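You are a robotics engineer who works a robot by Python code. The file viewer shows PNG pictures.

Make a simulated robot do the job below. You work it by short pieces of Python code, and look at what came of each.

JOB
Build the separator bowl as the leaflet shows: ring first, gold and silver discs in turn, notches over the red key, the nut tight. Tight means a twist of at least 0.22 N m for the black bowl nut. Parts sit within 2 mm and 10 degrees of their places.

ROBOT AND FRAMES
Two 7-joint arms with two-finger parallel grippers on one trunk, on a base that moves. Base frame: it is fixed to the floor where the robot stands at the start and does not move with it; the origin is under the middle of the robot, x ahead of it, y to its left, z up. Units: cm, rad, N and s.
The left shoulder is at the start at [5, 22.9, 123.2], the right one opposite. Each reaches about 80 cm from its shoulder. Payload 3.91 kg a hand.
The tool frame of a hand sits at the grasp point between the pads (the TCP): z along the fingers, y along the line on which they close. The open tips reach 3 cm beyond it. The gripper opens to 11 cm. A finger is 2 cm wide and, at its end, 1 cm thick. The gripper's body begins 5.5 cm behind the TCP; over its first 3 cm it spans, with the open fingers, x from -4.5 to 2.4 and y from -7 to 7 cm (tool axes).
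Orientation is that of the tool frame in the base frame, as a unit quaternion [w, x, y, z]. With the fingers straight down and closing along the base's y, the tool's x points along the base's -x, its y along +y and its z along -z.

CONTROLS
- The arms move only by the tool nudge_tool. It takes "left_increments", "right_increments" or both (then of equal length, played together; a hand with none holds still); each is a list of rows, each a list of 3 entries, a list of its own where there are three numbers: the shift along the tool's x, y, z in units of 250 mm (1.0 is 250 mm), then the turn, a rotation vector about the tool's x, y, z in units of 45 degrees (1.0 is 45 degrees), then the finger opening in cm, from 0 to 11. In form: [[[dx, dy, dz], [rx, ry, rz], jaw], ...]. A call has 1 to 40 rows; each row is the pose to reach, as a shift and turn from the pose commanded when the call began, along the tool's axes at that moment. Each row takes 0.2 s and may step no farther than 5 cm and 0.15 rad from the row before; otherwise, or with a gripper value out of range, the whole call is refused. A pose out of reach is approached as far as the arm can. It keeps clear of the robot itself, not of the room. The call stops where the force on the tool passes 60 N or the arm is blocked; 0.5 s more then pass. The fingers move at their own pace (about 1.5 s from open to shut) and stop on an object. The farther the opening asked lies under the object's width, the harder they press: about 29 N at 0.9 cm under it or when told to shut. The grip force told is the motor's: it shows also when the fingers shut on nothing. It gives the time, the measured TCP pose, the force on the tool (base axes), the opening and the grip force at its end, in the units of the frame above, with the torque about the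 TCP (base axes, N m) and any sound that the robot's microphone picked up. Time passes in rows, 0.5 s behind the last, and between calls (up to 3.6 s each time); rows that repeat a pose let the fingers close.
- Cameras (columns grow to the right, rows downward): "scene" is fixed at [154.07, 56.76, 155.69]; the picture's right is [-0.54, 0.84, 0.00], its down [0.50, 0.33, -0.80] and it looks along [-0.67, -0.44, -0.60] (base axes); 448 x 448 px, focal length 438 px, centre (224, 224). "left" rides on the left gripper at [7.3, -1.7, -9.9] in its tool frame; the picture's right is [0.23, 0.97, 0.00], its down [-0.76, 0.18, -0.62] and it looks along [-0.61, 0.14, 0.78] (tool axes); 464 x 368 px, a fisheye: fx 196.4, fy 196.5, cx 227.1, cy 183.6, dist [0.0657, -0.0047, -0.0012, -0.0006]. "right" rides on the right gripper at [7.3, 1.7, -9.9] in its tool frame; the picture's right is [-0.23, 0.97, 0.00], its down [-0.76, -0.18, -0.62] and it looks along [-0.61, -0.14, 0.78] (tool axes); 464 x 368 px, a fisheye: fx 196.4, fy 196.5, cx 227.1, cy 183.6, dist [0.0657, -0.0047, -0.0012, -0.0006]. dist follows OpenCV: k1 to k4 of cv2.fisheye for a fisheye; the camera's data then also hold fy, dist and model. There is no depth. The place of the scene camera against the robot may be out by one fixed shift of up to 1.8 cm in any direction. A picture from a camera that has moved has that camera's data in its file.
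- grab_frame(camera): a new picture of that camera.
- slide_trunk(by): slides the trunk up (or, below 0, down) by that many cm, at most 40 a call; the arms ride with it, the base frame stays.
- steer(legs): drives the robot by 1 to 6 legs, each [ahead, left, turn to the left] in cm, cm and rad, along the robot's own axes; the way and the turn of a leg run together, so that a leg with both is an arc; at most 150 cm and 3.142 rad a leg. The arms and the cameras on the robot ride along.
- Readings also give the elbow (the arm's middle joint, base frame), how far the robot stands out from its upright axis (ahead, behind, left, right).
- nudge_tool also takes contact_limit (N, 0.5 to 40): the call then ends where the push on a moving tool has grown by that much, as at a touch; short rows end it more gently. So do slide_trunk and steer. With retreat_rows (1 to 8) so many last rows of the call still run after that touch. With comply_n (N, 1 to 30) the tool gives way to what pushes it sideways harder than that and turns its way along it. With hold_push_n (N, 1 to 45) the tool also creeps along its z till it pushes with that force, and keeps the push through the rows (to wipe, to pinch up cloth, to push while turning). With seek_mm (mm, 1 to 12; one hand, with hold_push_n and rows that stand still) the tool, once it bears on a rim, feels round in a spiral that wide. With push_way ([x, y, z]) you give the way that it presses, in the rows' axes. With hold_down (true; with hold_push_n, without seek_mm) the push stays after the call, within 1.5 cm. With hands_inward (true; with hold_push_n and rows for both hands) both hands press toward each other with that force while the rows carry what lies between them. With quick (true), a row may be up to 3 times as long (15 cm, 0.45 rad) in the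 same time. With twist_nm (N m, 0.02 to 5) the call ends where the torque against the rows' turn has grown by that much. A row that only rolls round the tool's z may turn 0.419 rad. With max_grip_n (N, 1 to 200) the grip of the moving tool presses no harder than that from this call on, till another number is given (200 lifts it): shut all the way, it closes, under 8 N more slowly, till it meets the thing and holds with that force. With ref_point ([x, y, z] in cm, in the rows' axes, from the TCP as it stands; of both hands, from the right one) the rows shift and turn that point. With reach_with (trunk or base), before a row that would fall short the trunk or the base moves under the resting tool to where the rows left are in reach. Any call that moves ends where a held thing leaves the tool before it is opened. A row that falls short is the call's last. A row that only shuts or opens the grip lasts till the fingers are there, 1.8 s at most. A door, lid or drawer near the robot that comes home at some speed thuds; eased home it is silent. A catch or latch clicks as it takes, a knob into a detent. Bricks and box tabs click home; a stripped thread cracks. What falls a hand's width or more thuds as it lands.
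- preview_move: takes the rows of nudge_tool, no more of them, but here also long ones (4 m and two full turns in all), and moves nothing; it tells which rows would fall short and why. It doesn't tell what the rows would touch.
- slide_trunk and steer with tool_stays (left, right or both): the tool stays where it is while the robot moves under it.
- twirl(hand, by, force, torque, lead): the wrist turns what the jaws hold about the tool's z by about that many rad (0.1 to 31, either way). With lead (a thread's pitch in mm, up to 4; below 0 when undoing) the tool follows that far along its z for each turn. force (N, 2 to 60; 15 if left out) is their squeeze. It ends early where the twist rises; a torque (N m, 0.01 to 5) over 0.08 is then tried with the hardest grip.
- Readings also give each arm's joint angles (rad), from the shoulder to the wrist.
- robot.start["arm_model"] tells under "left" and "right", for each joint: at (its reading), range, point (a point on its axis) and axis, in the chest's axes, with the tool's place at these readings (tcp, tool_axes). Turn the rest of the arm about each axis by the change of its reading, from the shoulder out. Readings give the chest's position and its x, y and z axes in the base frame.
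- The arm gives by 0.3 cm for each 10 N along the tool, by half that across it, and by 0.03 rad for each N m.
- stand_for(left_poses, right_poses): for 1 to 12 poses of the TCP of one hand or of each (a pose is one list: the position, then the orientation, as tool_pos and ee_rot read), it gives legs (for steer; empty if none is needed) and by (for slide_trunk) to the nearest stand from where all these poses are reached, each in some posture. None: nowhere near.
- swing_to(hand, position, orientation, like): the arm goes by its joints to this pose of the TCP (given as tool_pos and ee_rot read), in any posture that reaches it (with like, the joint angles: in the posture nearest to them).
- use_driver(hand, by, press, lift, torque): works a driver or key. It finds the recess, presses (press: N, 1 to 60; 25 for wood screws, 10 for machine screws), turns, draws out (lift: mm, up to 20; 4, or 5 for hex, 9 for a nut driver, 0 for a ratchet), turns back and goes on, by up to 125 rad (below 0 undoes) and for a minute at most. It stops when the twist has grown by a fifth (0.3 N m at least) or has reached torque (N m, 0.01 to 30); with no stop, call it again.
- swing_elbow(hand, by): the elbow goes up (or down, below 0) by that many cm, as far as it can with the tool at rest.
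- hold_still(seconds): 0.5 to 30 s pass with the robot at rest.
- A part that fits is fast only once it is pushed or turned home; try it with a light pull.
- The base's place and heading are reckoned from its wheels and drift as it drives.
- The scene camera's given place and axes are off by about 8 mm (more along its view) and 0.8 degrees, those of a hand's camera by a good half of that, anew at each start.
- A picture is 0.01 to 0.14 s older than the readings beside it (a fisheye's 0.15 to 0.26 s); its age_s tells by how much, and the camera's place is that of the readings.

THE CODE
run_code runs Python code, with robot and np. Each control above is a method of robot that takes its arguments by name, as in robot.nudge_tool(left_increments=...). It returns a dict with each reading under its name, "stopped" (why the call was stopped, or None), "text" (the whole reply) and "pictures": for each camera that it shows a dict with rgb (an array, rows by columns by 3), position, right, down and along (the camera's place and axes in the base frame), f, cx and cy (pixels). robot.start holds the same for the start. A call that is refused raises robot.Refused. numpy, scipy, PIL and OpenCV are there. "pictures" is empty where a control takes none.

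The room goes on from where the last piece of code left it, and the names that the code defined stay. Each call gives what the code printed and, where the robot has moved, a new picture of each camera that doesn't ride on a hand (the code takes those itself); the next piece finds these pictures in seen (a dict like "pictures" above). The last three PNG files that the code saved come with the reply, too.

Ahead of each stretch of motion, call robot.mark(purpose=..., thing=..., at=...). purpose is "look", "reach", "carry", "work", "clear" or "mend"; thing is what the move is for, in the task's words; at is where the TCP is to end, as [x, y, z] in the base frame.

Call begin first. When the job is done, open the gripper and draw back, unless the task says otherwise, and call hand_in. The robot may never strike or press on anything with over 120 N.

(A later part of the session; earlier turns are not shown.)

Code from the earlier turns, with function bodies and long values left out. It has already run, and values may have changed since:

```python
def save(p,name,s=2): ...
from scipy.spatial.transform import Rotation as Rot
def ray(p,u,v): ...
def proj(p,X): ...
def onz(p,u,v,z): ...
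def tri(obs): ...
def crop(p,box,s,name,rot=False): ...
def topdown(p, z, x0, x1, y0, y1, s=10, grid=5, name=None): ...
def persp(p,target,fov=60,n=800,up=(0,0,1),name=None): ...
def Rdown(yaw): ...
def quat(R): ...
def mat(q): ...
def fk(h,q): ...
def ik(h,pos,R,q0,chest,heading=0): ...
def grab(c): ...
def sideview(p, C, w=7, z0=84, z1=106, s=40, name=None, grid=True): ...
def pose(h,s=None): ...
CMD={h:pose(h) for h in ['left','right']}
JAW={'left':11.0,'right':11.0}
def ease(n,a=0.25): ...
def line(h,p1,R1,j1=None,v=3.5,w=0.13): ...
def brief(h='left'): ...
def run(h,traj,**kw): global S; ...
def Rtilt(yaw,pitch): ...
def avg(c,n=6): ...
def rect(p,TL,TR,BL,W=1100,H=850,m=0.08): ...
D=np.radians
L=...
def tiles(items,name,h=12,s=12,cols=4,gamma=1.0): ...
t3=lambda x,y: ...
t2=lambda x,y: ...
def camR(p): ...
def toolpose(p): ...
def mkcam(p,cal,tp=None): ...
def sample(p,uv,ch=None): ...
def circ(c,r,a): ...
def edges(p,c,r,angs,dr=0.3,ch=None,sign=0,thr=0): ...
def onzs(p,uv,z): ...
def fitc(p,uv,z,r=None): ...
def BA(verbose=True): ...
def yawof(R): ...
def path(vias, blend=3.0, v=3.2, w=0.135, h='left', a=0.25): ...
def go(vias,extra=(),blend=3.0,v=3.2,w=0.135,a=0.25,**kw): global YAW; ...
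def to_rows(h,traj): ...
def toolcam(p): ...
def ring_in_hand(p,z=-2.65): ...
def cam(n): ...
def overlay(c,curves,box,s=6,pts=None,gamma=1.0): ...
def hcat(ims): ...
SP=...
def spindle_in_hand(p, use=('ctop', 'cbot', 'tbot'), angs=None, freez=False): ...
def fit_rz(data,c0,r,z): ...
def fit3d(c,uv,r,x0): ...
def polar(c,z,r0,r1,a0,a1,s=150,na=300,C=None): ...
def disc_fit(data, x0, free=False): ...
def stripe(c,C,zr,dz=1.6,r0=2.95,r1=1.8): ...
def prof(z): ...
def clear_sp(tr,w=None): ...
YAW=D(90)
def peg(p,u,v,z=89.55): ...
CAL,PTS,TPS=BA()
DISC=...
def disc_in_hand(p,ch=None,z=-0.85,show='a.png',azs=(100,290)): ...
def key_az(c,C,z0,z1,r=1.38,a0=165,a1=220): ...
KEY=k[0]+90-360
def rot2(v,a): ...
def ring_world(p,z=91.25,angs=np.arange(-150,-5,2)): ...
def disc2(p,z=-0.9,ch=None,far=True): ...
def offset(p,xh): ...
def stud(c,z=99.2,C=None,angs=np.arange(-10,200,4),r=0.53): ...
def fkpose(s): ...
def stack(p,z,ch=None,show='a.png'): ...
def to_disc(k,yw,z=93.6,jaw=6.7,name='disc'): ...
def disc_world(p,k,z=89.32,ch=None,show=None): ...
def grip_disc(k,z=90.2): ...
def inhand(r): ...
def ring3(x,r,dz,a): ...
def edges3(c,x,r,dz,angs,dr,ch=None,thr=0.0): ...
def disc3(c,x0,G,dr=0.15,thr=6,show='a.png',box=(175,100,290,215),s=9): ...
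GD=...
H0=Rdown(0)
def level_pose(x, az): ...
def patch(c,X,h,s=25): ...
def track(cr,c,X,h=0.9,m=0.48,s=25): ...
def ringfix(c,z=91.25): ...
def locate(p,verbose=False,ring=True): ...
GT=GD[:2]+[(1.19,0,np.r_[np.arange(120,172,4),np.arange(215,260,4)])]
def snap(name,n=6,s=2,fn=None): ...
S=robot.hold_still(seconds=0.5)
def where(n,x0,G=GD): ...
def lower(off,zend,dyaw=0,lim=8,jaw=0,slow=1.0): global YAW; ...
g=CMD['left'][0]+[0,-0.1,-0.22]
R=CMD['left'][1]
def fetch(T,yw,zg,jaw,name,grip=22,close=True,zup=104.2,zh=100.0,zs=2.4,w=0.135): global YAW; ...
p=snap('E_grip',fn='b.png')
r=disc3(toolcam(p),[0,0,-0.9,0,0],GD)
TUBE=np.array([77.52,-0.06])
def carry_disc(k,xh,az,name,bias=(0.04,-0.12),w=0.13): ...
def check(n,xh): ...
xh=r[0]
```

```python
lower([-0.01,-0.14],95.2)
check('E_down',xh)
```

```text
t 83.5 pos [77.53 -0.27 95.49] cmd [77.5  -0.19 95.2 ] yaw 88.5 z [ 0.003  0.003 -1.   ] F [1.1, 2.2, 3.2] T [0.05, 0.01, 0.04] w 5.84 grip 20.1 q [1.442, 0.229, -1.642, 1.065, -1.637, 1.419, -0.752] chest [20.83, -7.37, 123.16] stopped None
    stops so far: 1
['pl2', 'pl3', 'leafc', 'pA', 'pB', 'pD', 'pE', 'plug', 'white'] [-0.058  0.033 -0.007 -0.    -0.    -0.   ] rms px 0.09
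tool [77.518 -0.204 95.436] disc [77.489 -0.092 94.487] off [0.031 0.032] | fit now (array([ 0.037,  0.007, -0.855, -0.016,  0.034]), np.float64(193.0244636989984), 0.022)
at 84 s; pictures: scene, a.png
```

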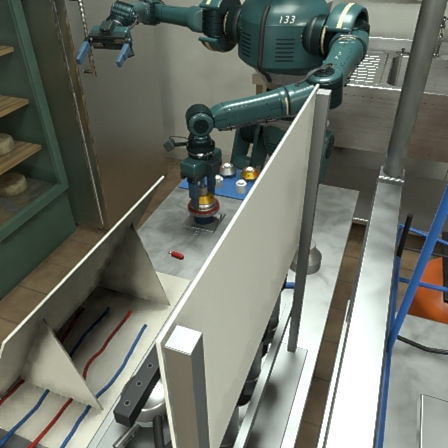

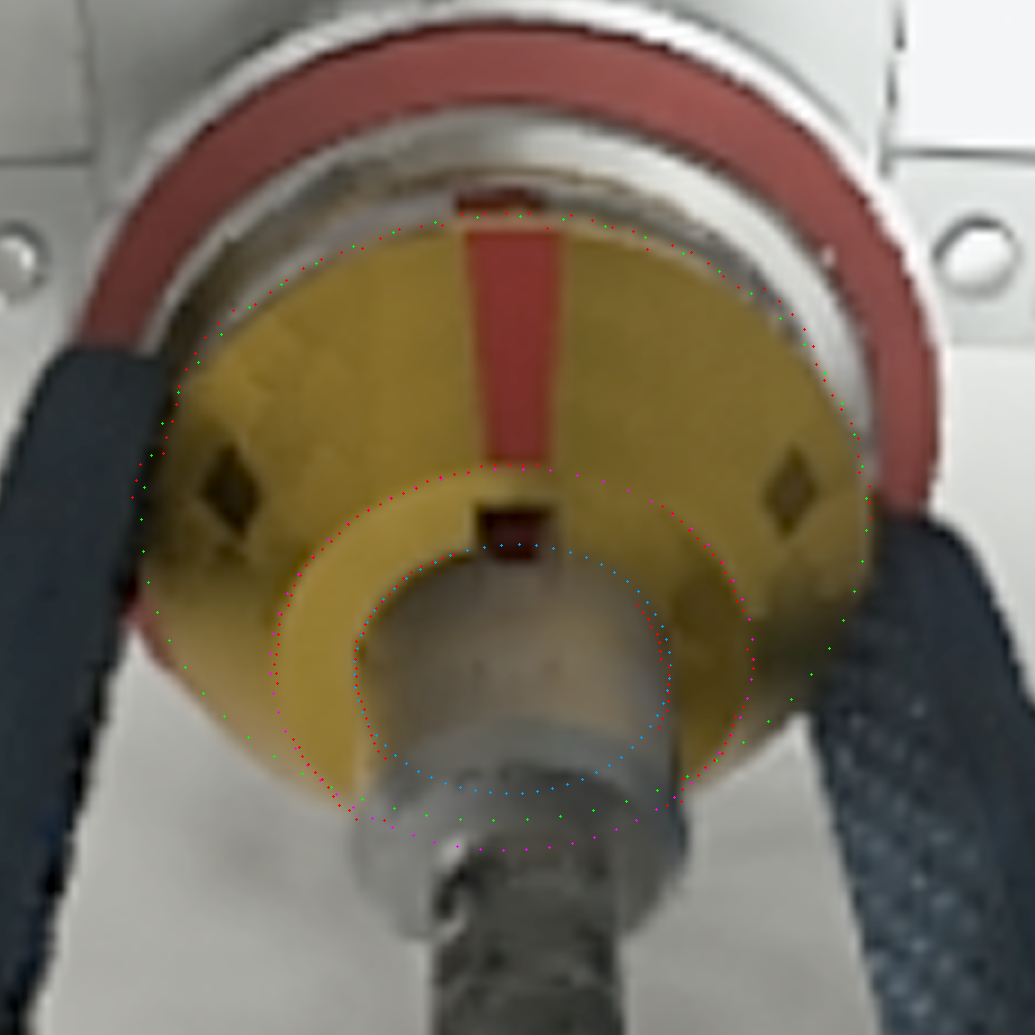

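```python
def release(k,name,z,jaw=6.8):
    g,R=CMD['left']
    robot.mark(purpose="clear",thing=name,at=[77.5,0,103])
    run('left',[(g,R,jaw)])
    snap(k+'_rel'); return where(k+'_rel',[0.1,0,z-g[2],0,0],GT)
release('E','gold disc',93.85)
```

```text
t 84.3 pos [77.37 -0.25 95.32] cmd [77.5  -0.19 95.2 ] yaw 88.5 z [ 0.003  0.003 -1.   ] F [0.0, 0.0, -0.6] T [0.02, -0.02, 0.02] w 6.85 grip 0.2 q [1.438, 0.229, -1.644, 1.063, -1.637, 1.417, -0.752] chest [20.84, -7.4, 123.15] stopped None
    stops so far: 1
['boltN', 'pl2', 'pl3', 'leafc', 'pA', 'pB', 'pE', 'plug', 'white'] [-0.041 -0.018 -0.066 -0.002 -0.001 -0.002] rms px 0.17
in hand [ 0.225 -0.013 -1.293  0.003  0.01 ] 192.6 0.017 tool [77.445 -0.258 95.088] disc [77.469 -0.032 93.796] normal [-0.001  0.009] notch -78.9 off [ 0.051 -0.028]
at 84 s; pictures: scene, a.png
```

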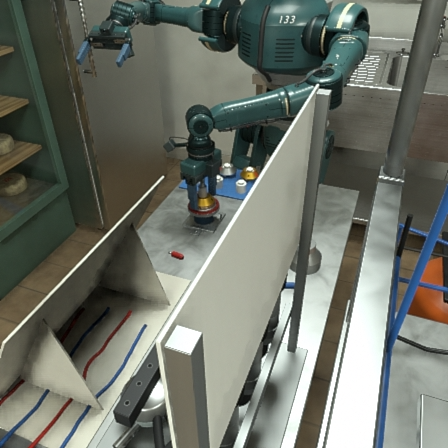

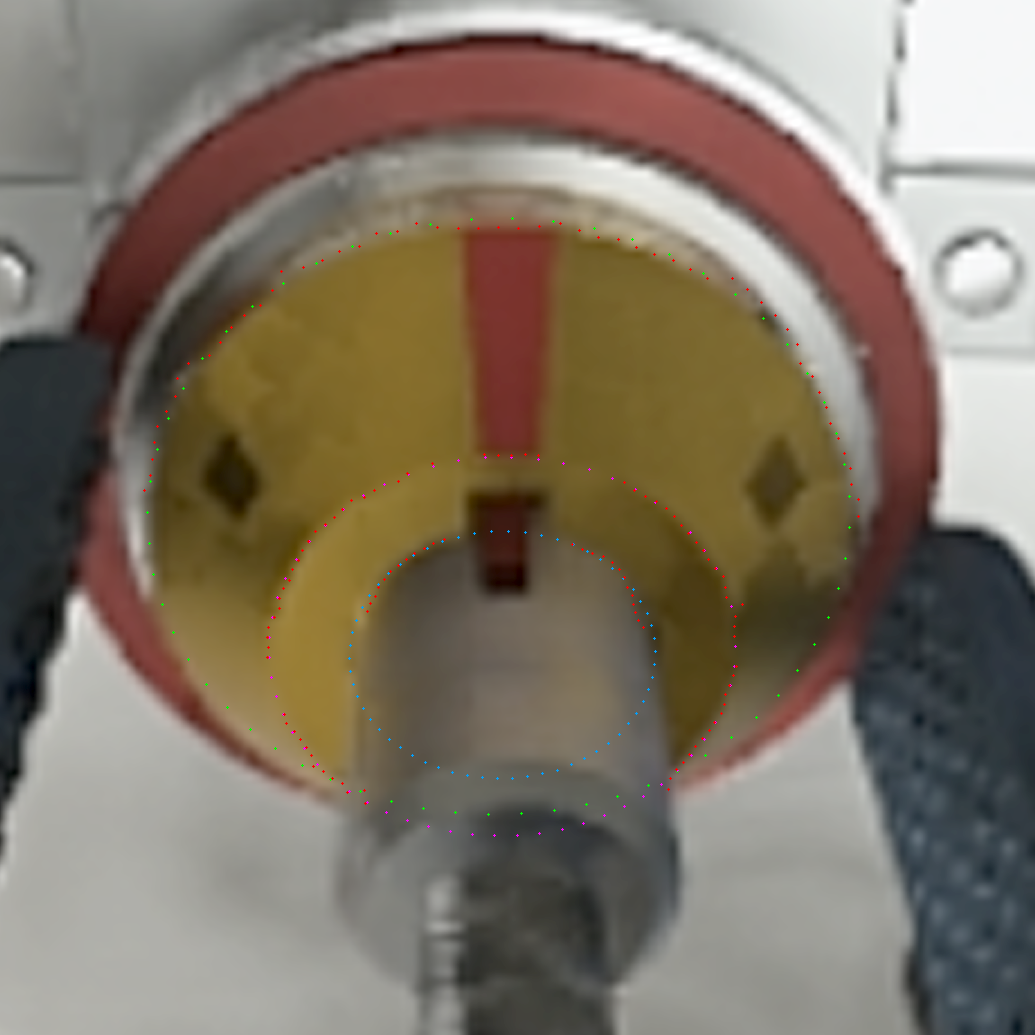

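```python
fetch(DISC['B'],D(133.5),90.2,7.0,"silver disc")
p=snap('B_grip',fn='b.png'); r=disc3(toolcam(p),[0,0,-0.95,0,0],GD); print(r,toolpose(p)[0])
```

```text
t 89.3 pos [54.33 -7.81 90.27] cmd [54.28 -7.94 90.2 ] yaw 133.3 z [-0.004  0.006 -1.   ] F [0.0, -0.4, -0.3] T [0.01, 0.0, -0.02] w 5.83 grip 19.6 q [1.339, 0.253, -1.794, 1.871, -1.871, 1.381, 0.859] chest [20.82, -7.43, 123.03] stopped None
    stops so far: 1
(array([ 0.167,  0.042, -0.89 ,  0.016,  0.001]), np.float64(194.4272178354911), 0.02) [54.39  -7.836 90.19 ]
at 89 s; pictures: scene, b.png, a.png
```

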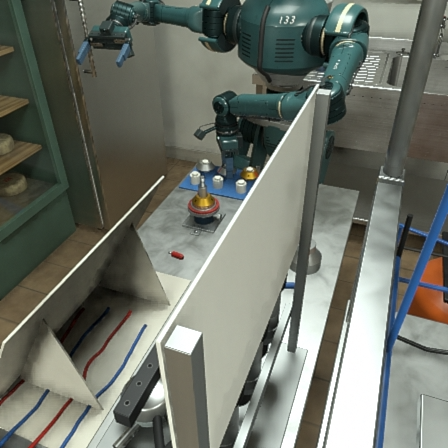

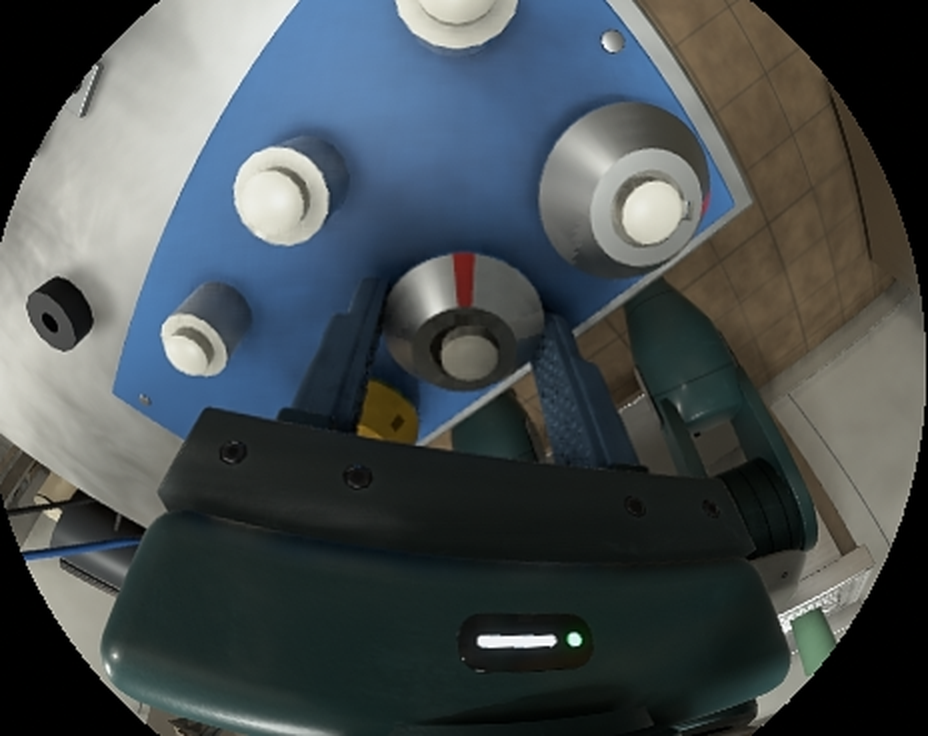

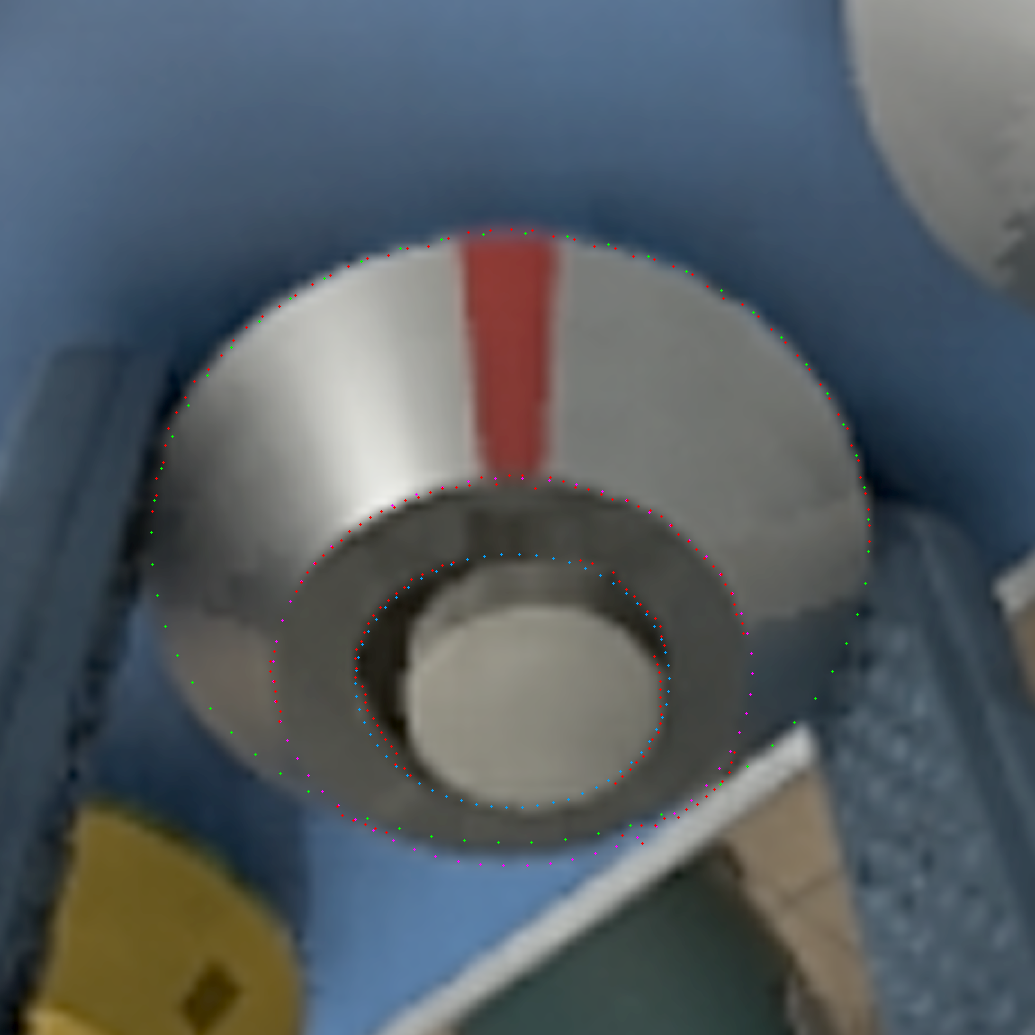

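```python
TUBE=np.array([77.52,-0.045])
print('C',disc_world(L['B_grip'],'C'))
xh=np.array([0.19,0.036,-0.95,0,0.01]); off=carry_disc('B',xh,194.0,"silver disc",bias=(0.04,-0.04))
```

```text
C (array([ 55.713, -15.016,  89.32 ]), 0.016, (np.float64(-118.52924680376486), np.float32(0.23)))
t 94.2 pos [77.58 -0.27 98.26] cmd [77.51 -0.2  98.25] yaw 88.2 z [ 0.     0.003 -1.   ] F [0.6, -0.7, -0.3] T [0.03, 0.01, 0.04] w 5.83 grip 20.1 q [1.487, 0.236, -1.621, 1.086, -1.613, 1.473, -0.749] chest [20.82, -7.42, 123.01] stopped None
    stops so far: 1
['boltF', 'pl2', 'pl3', 'leafc', 'pA', 'pB', 'pE', 'plug', 'plugb', 'white'] [-0.119 -0.078  0.035  0.001 -0.001 -0.   ] rms px 0.1
tool [77.434 -0.364 98.26 ] disc [77.405 -0.17  97.31 ] off [0.115 0.125] | fit now (array([ 0.184,  0.044, -0.972,  0.005,  0.022]), np.float64(194.17231527781476), 0.023)
at 94 s; pictures: scene, a.png
```

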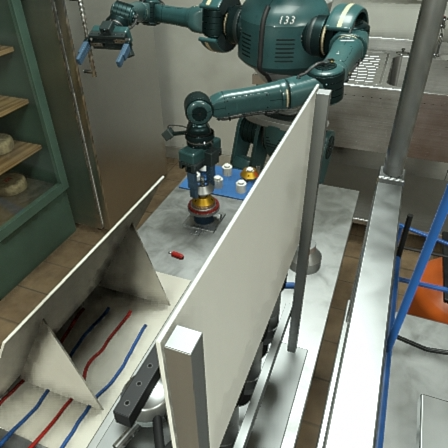

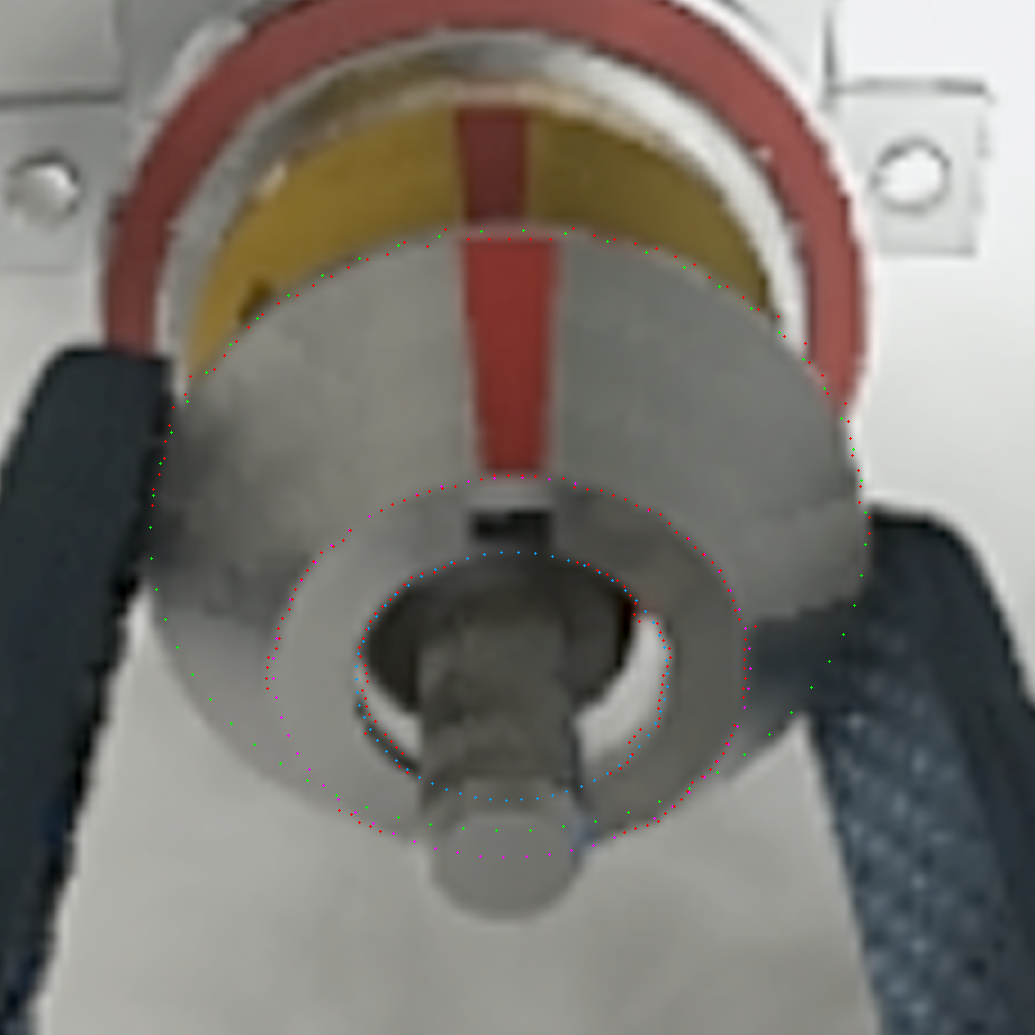

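```python
lower([0.11,0.11],95.38)
check('B_down',xh)
```

```text
t 96.3 pos [77.65 -0.13 97.72] cmd [77.65 -0.13 97.72] yaw 88.1 z [-0.001  0.004 -1.   ] F [-2.8, -0.6, -0.8] T [-0.03, 0.0, 0.01] w 5.82 grip 19.6 q [1.478, 0.234, -1.625, 1.073, -1.616, 1.466, -0.757] chest [20.8, -7.43, 123.0] stopped stopped in row 8 (left hand): the force on the tool changed by as much as was asked; the commanded pose now lies on the row's line, as far along as the tool got
    stops so far: 1 | stopped in row 8 (left hand): the force on the tool changed by as much as was asked; the commanded pose now lies on the row's line, as far along as the tool got
['boltF', 'pl2', 'pl3', 'leafc', 'pA', 'pB', 'pE', 'plug', 'plugb', 'white'] [-0.104 -0.063 -0.058  0.    -0.002  0.   ] rms px 0.09
tool [77.549 -0.226 97.567] disc [77.518 -0.031 96.618] off [ 0.002 -0.014] | fit now (array([ 0.178,  0.023, -0.877,  0.007,  0.051]), np.float64(193.71653562626497), 0.023)
at 96 s; pictures: scene, a.png
```

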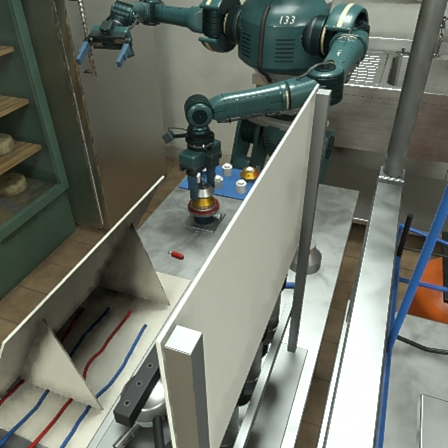

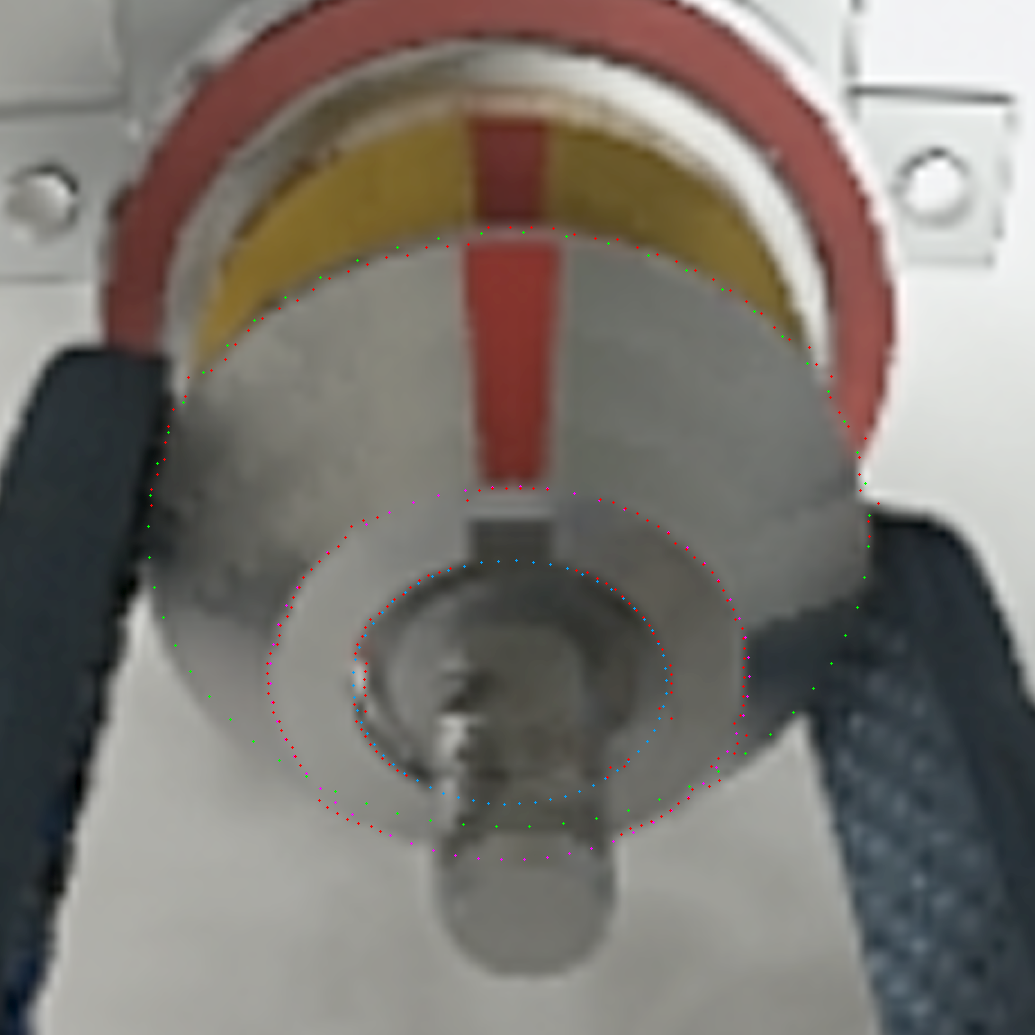

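```python
CMD['left']=(np.array([77.62,-0.09,97.6]),Rdown(YAW))
lower([-0.11,-0.06],95.38,slow=0.6)
check('B_down2',xh)
```

```text
t 98.8 pos [77.5  -0.14 95.68] cmd [77.51 -0.15 95.38] yaw 88.2 z [-0.001  0.004 -1.   ] F [-0.3, 0.5, 2.3] T [0.02, 0.03, 0.04] w 5.82 grip 19.3 q [1.445, 0.223, -1.637, 1.054, -1.634, 1.433, -0.763] chest [20.81, -7.43, 123.01] stopped None
    stops so far: 1
['boltF', 'pl2', 'pl3', 'leafc', 'pA', 'pB', 'pD', 'pE', 'plug', 'white'] [-0.031 -0.067 -0.08  -0.001 -0.002  0.   ] rms px 0.1
tool [77.542 -0.266 95.606] disc [77.513 -0.071 94.657] off [0.007 0.026] | fit now (array([ 0.193,  0.018, -0.908,  0.018,  0.055]), np.float64(193.65697749715747), 0.023)
at 99 s; pictures: scene, a.png
```

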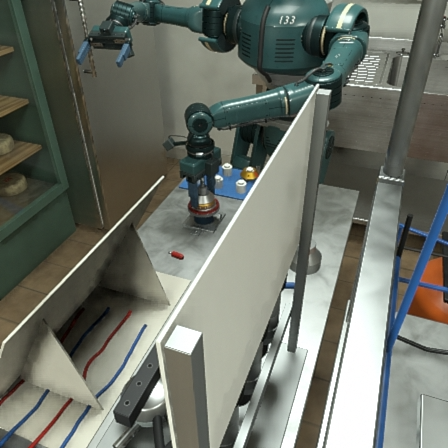

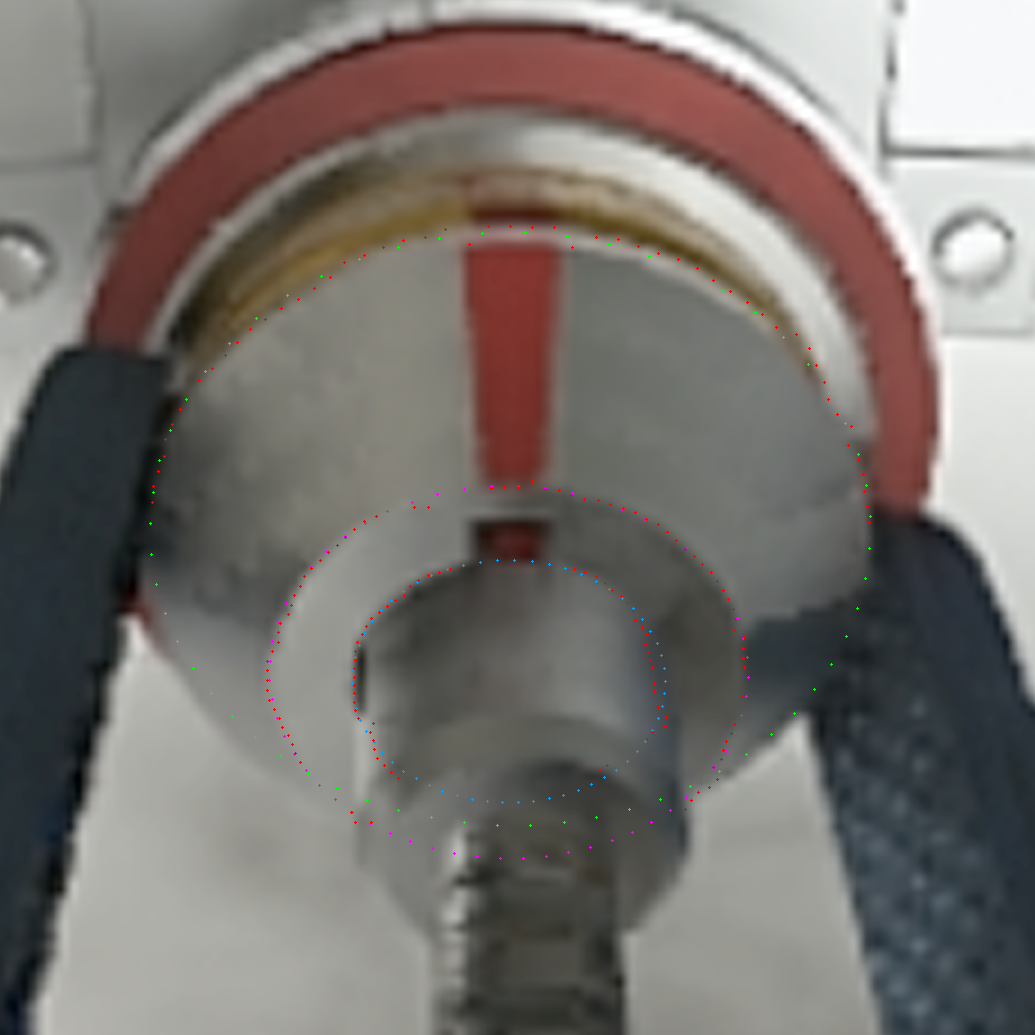

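```python
release('B','silver disc',94.1)
for ydeg in [235,245,251]:
    q,e,el=ik('left',(*DISC['A'],90.2),Rdown(D(ydeg)),np.array([1.35,0.55,-1.8,2.05,-1.9,1.38,2.8]),np.array(S['chest position'])); print(ydeg,q,e)
print([stripe(cam(v),DISC['A'],87.8,1.5) for v in ['P1','slip','sp_hover','sp_low']])
```

```text
t 99.4 pos [77.52 -0.18 95.6 ] cmd [77.51 -0.15 95.38] yaw 88.2 z [-0.001  0.004 -1.   ] F [0.3, 0.1, -0.6] T [0.01, 0.01, 0.0] w 6.83 grip 0.0 q [1.443, 0.223, -1.637, 1.054, -1.634, 1.431, -0.763] chest [20.82, -7.43, 123.01] stopped None
    stops so far: 1
['pl2', 'pl3', 'leafc', 'pA', 'pB', 'pD', 'pE', 'plug', 'white'] [-0.058  0.015 -0.037 -0.    -0.    -0.   ] rms px 0.08
in hand [ 0.136  0.062 -1.259  0.033  0.013] 193.7 0.027 tool [77.535 -0.233 95.461] disc [77.477 -0.091 94.203] normal [0.034 0.008] notch -78.1 off [0.043 0.046]
235 [ 1.351  0.491 -1.835  2.079 -1.926  1.354  2.613] 2.2749076051226177e-05
245 [ 1.333  0.495 -1.816  2.079 -1.934  1.369  2.782] 6.170308034557796e-06
251 [ 1.322  0.497 -1.805  2.079 -1.939  1.379  2.883] 1.8373562358064214e-05
[(np.float64(81.9714370598465), np.float32(0.31)), (np.float64(86.07399943884968), np.float32(0.32)), (np.float64(78.49394698076321), np.float32(0.12)), (np.float64(70.08929799657699), np.float32(0.06))]
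at 99 s; pictures: scene, a.png
```

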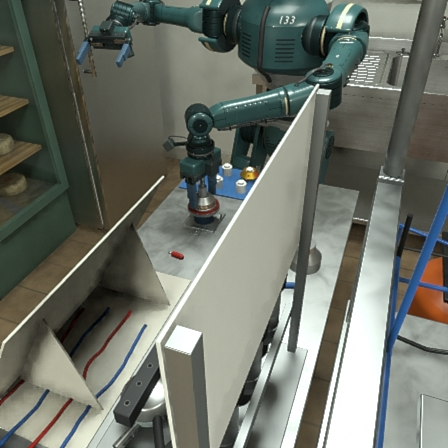

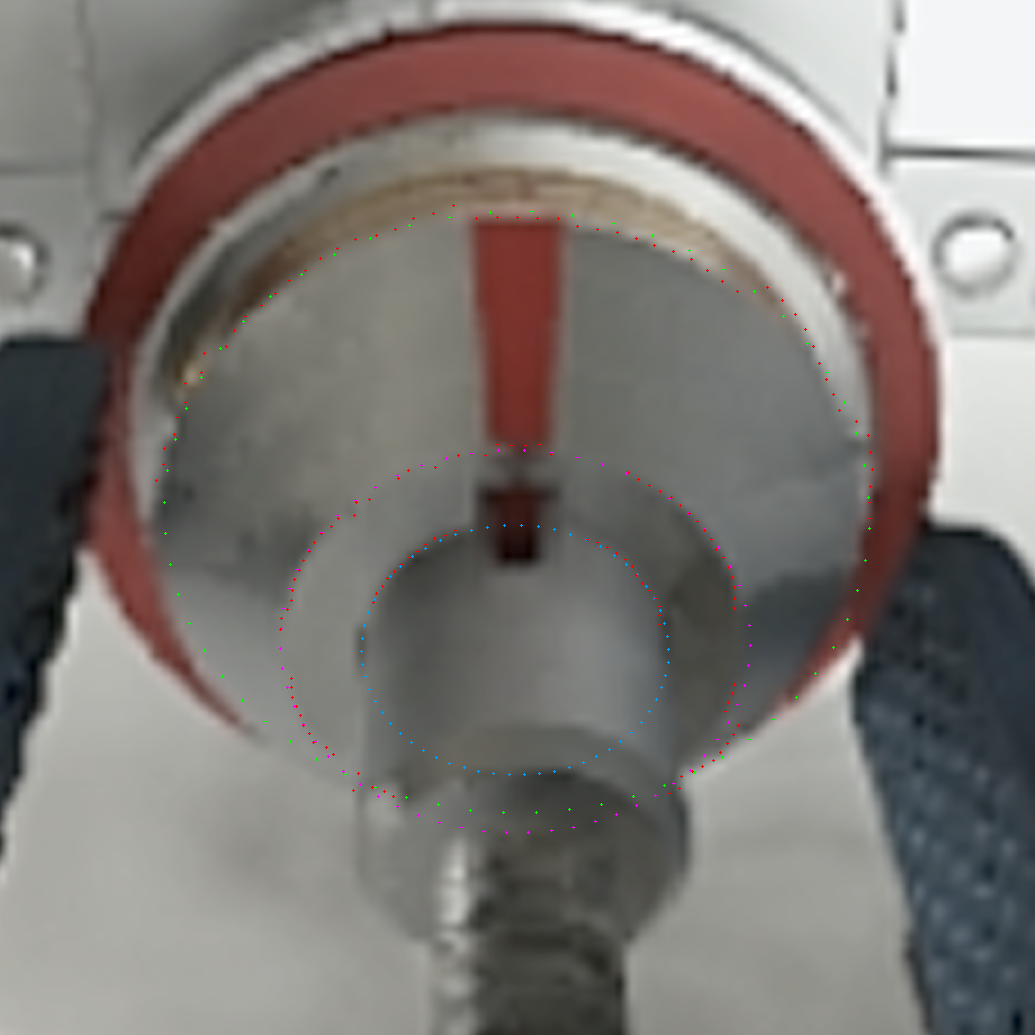

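```python
fetch(DISC['A'],D(243),90.25,7.0,"gold disc",w=0.14)
p=snap('A_grip',fn='b.png'); r=disc3(toolcam(p),[0,0,-1.0,0,0],GD); print(r,toolpose(p)[0])
```

```text
t 106.4 pos [52.89 -0.52 90.5 ] cmd [52.75 -0.83 90.25] yaw -117.2 z [ 0.002  0.001 -1.   ] F [-0.2, -0.2, 0.2] T [-0.02, 0.02, -0.03] w 5.91 grip 19.6 q [1.29, 0.51, -1.763, 2.086, -1.953, 1.415, 2.73] chest [20.82, -7.43, 123.0] stopped None
    stops so far: 1
(array([ 0.501,  0.024, -1.23 ,  0.002,  0.023]), np.float64(198.94039563283633), 0.02) [52.822 -0.586 90.382]
at 106 s; pictures: scene, b.png, a.png
```

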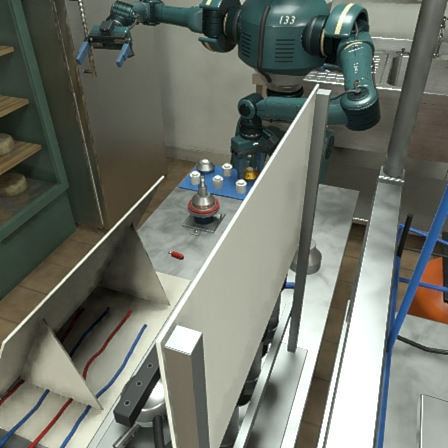

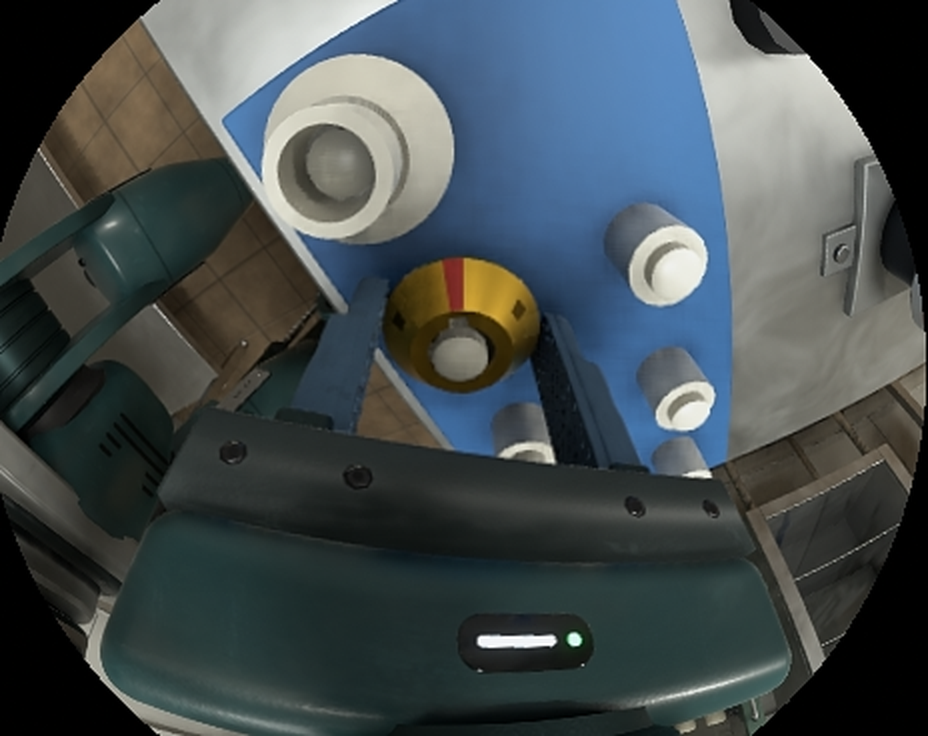

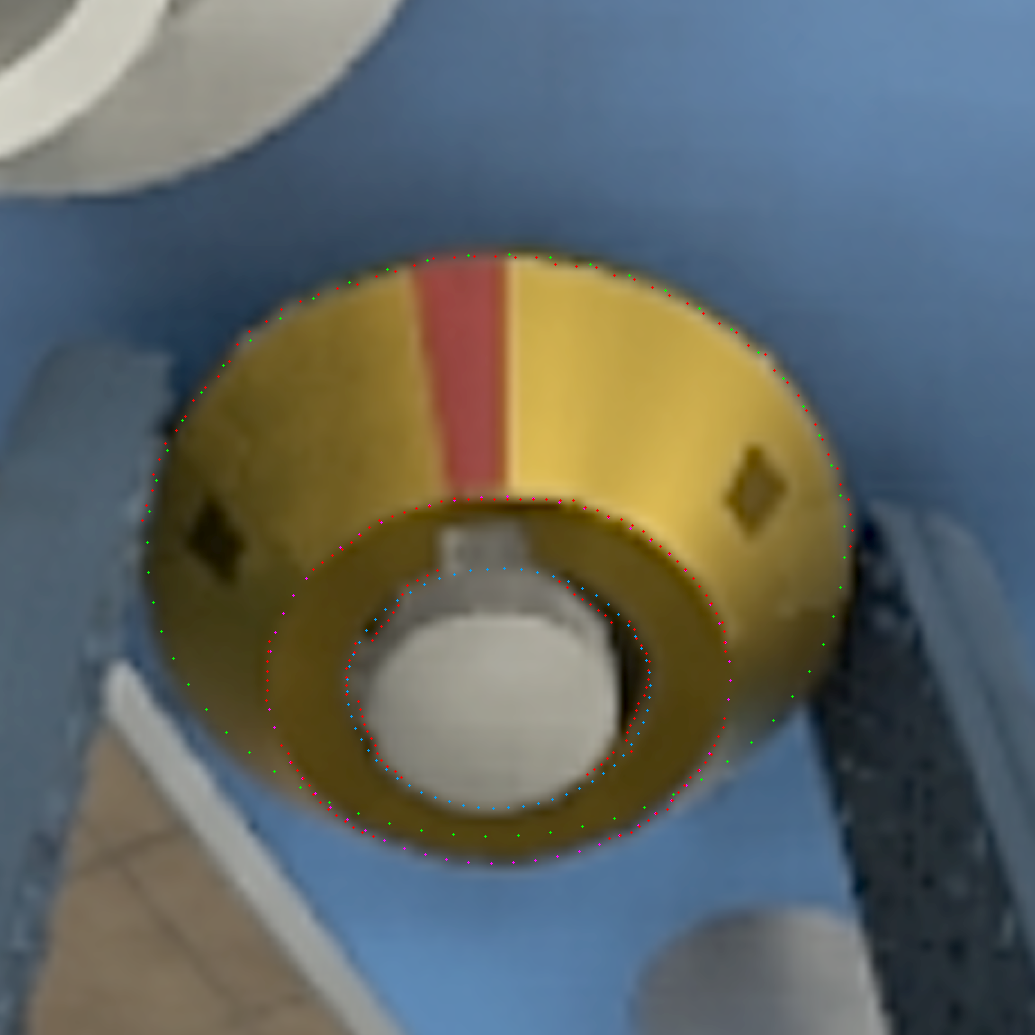

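```python
CMD['left']=(CMD['left'][0]+[0.03,0.1,0.16],CMD['left'][1])
g0,R=CMD['left']; g=g0+np.r_[rot2([0.38,-0.04],YAW),-0.2]
robot.mark(purpose="mend",thing="gold disc",at=g.round(2).tolist())
run('left',[(g0,R,6.5),((g0+g)/2,R,6.5),(g,R,6.5),(g,R,6.5),(g,R,0)],max_grip_n=22)
p=snap('A_grip2'); r=disc3(toolcam(p),[0.1,0,-1.0,0,0],GD); print(r,toolpose(p)[0])
```

```text
t 108.4 pos [52.67 -1.11 90.23] cmd [52.57 -1.05 90.21] yaw -117.1 z [ 0.002  0.001 -1.   ] F [0.0, 0.1, -1.1] T [-0.01, -0.01, 0.02] w 5.91 grip 20.0 q [1.281, 0.494, -1.766, 2.082, -1.962, 1.417, 2.744] chest [20.82, -7.42, 123.0] stopped None
    stops so far: 1
(array([-0.034,  0.026, -0.975,  0.006,  0.017]), np.float64(198.85233255158383), 0.02) [52.619 -1.053 90.137]
at 108 s; pictures: scene, a.png
```

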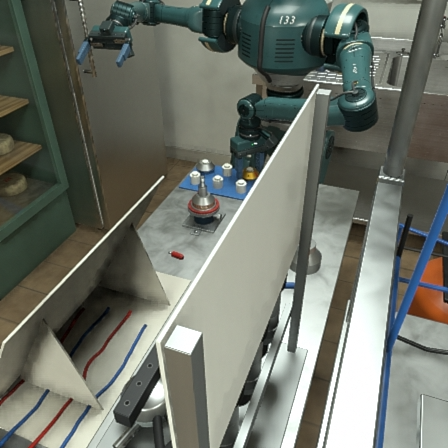

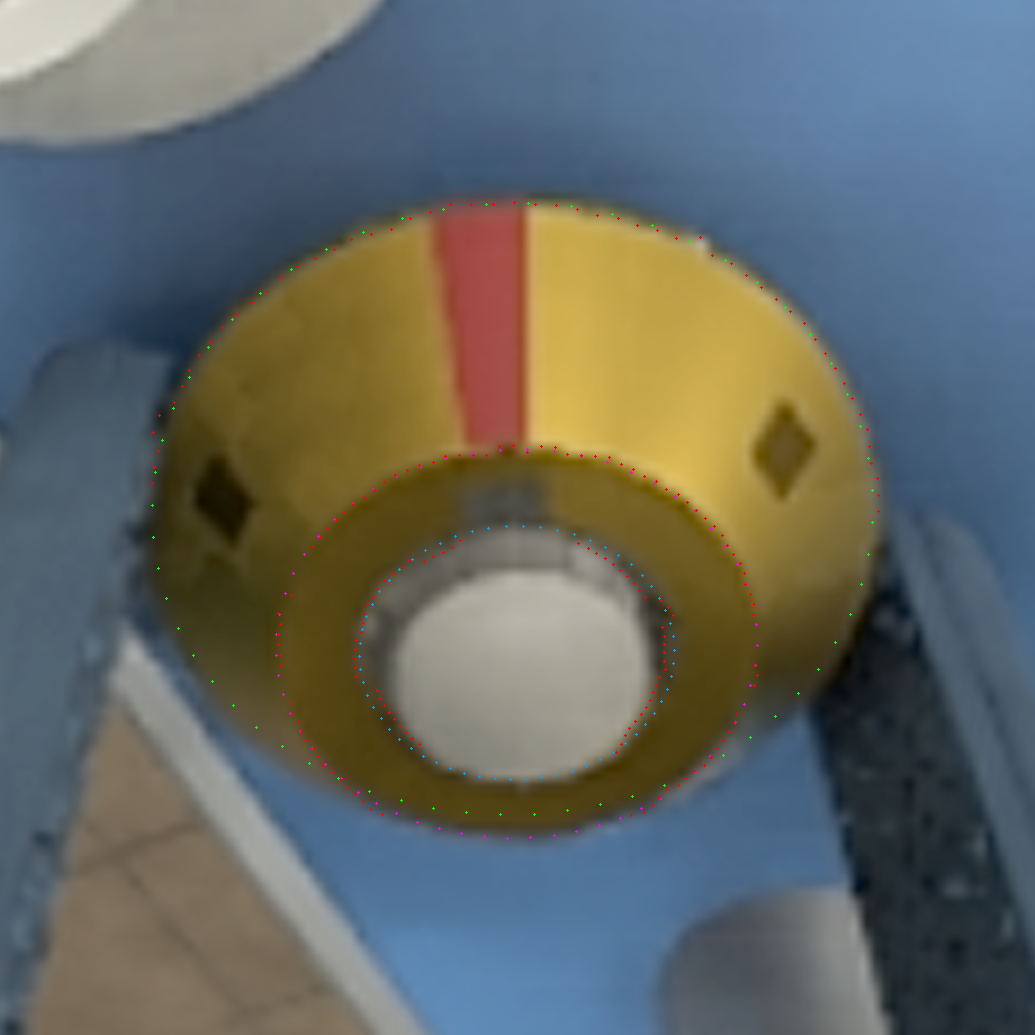

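```python
TUBE=np.array([77.485,-0.06])
xh=r[0]; off=carry_disc('A',xh,r[1],"gold disc",bias=(-0.02,-0.19),w=0.14)
```

```text
t 115.0 pos [77.5   0.02 98.37] cmd [77.54  0.16 98.28] yaw 83.4 z [-0.001  0.004 -1.   ] F [0.1, -0.1, -0.2] T [-0.03, 0.05, 0.02] w 5.9 grip 19.8 q [1.482, 0.244, -1.606, 1.091, -1.623, 1.484, -0.838] chest [20.82, -7.43, 123.01] stopped None
    stops so far: 1
['boltF', 'pl2', 'pl3', 'leafc', 'pB', 'pE', 'plug', 'white'] [-0.025 -0.033 -0.023  0.001 -0.001  0.   ] rms px 0.07
tool [77.501 -0.027 98.271] disc [77.47  -0.053 97.295] off [ 0.015 -0.007] | fit now (array([-0.119,  0.026, -0.876, -0.021,  0.01 ]), np.float64(199.05843251469673), 0.021)
at 115 s; pictures: scene, a.png
```

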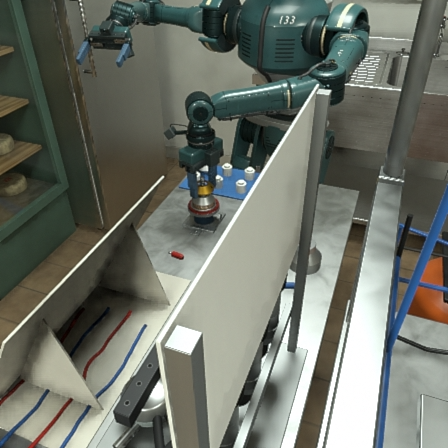

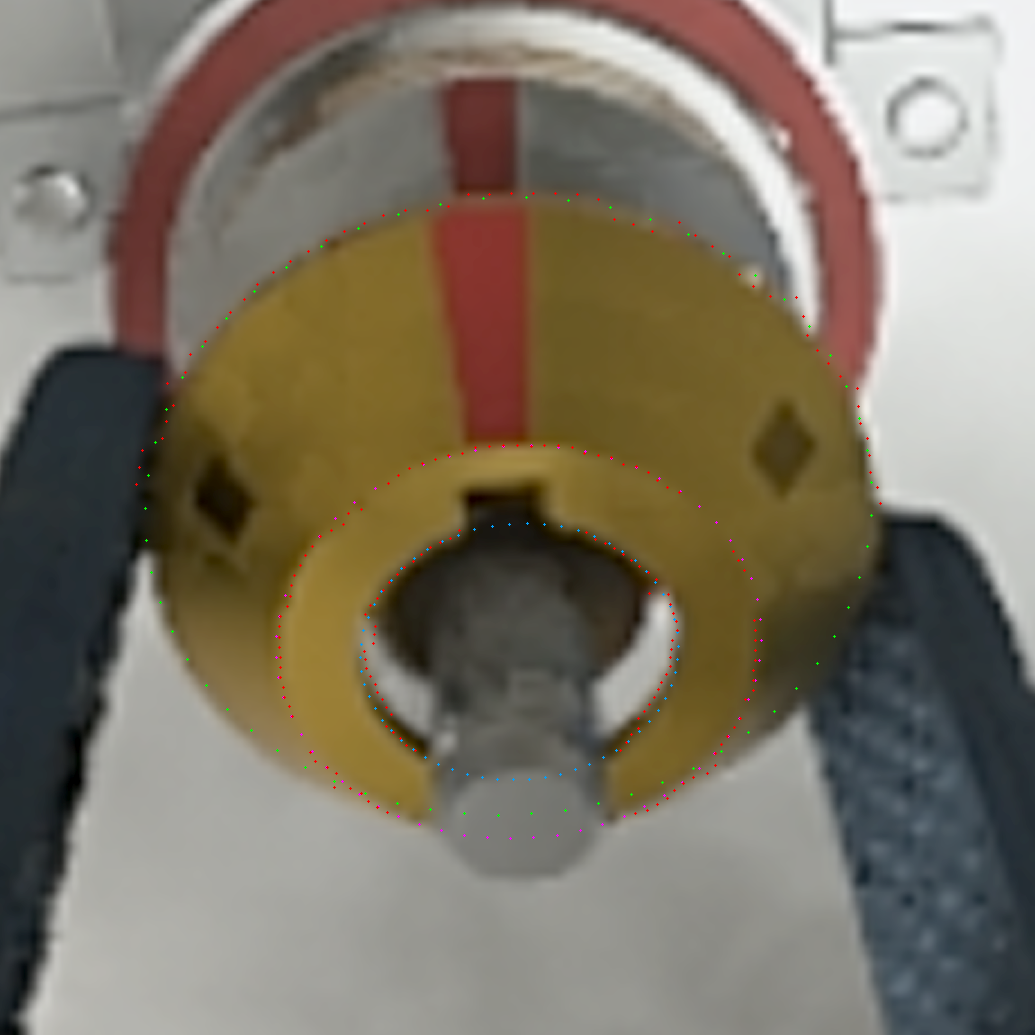

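```python
lower([0.01,0.0],95.66)
check('A_down',xh)
```

```text
t 118.5 pos [77.53  0.06 95.93] cmd [77.53  0.06 95.93] yaw 83.4 z [-0.001  0.004 -1.   ] F [0.5, 0.5, 0.3] T [-0.01, -0.02, 0.04] w 5.91 grip 19.4 q [1.443, 0.234, -1.621, 1.066, -1.644, 1.443, -0.846] chest [20.81, -7.43, 123.01] stopped stopped in row 13 (left hand): the force on the tool changed by as much as was asked; the commanded pose now lies on the row's line, as far along as the tool got
    stops so far: 1 | stopped in row 13 (left hand): the force on the tool changed by as much as was asked; the commanded pose now lies on the row's line, as far along as the tool got
['pl2', 'pl3', 'leafc', 'pA', 'pD', 'pE', 'plug', 'white'] [-0.05  -0.055 -0.051 -0.    -0.001 -0.   ] rms px 0.09
tool [77.502 -0.042 95.869] disc [77.472 -0.068 94.894] off [0.013 0.008] | fit now (array([-0.251, -0.011, -0.575, -0.015, -0.02 ]), np.float64(199.01643255381782), 0.031)
at 118 s; pictures: scene, a.png
```

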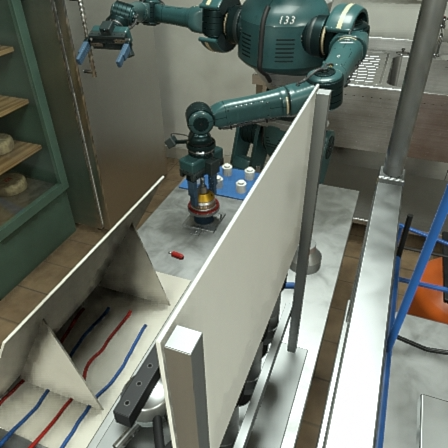

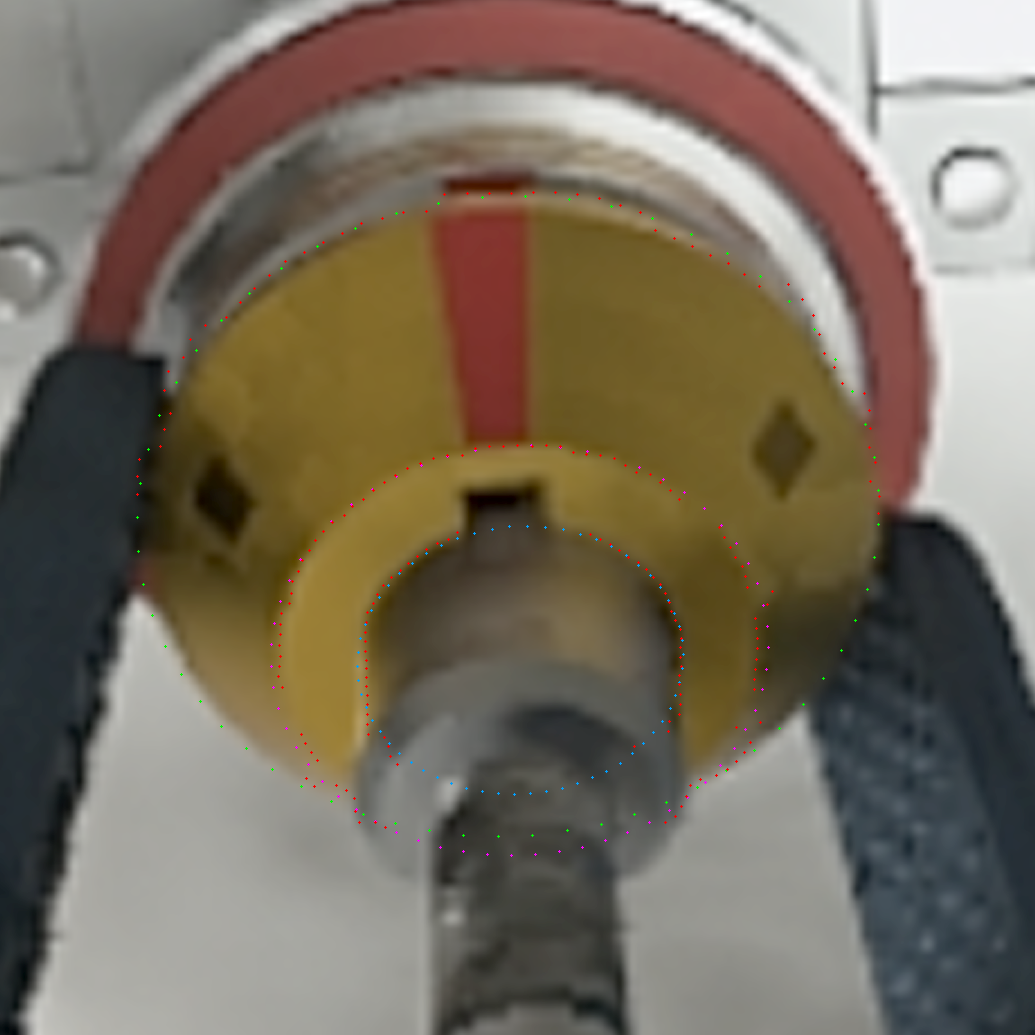

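```python
CMD['left']=(np.array([77.55,0.16,95.9]),Rdown(D(KEY+360-r[1]))); YAW=D(KEY+360-r[1])
release('A','gold disc',94.42)
tiles([(L['A_down'],231,157),(L['A_rel'],231,153),(L['B_rel'],232,158),(L['E_rel'],231,159)],'b.png',h=14,s=11,gamma=0.5)
```

```text
t 119.0 pos [77.39 -0.14 95.98] cmd [77.55  0.16 95.9 ] yaw 83.4 z [-0.001  0.004 -1.   ] F [1.0, -0.6, -0.8] T [0.01, 0.03, 0.0] w 6.81 grip 0.0 q [1.443, 0.234, -1.621, 1.072, -1.644, 1.443, -0.841] chest [20.82, -7.43, 123.01] stopped None
    stops so far: 1
['pl2', 'pl3', 'leafc', 'pA', 'pB', 'pD', 'pE', 'plug', 'white'] [-0.037 -0.024 -0.121 -0.    -0.001  0.   ] rms px 0.16
in hand [-0.029 -0.089 -1.196  0.01  -0.038] 196.3 0.026 tool [77.411 -0.122 95.868] disc [77.496 -0.157 94.672] normal [ 0.006 -0.043] notch -80.3 off [-0.011  0.097]
at 119 s; pictures: scene, a.png, b.png
```

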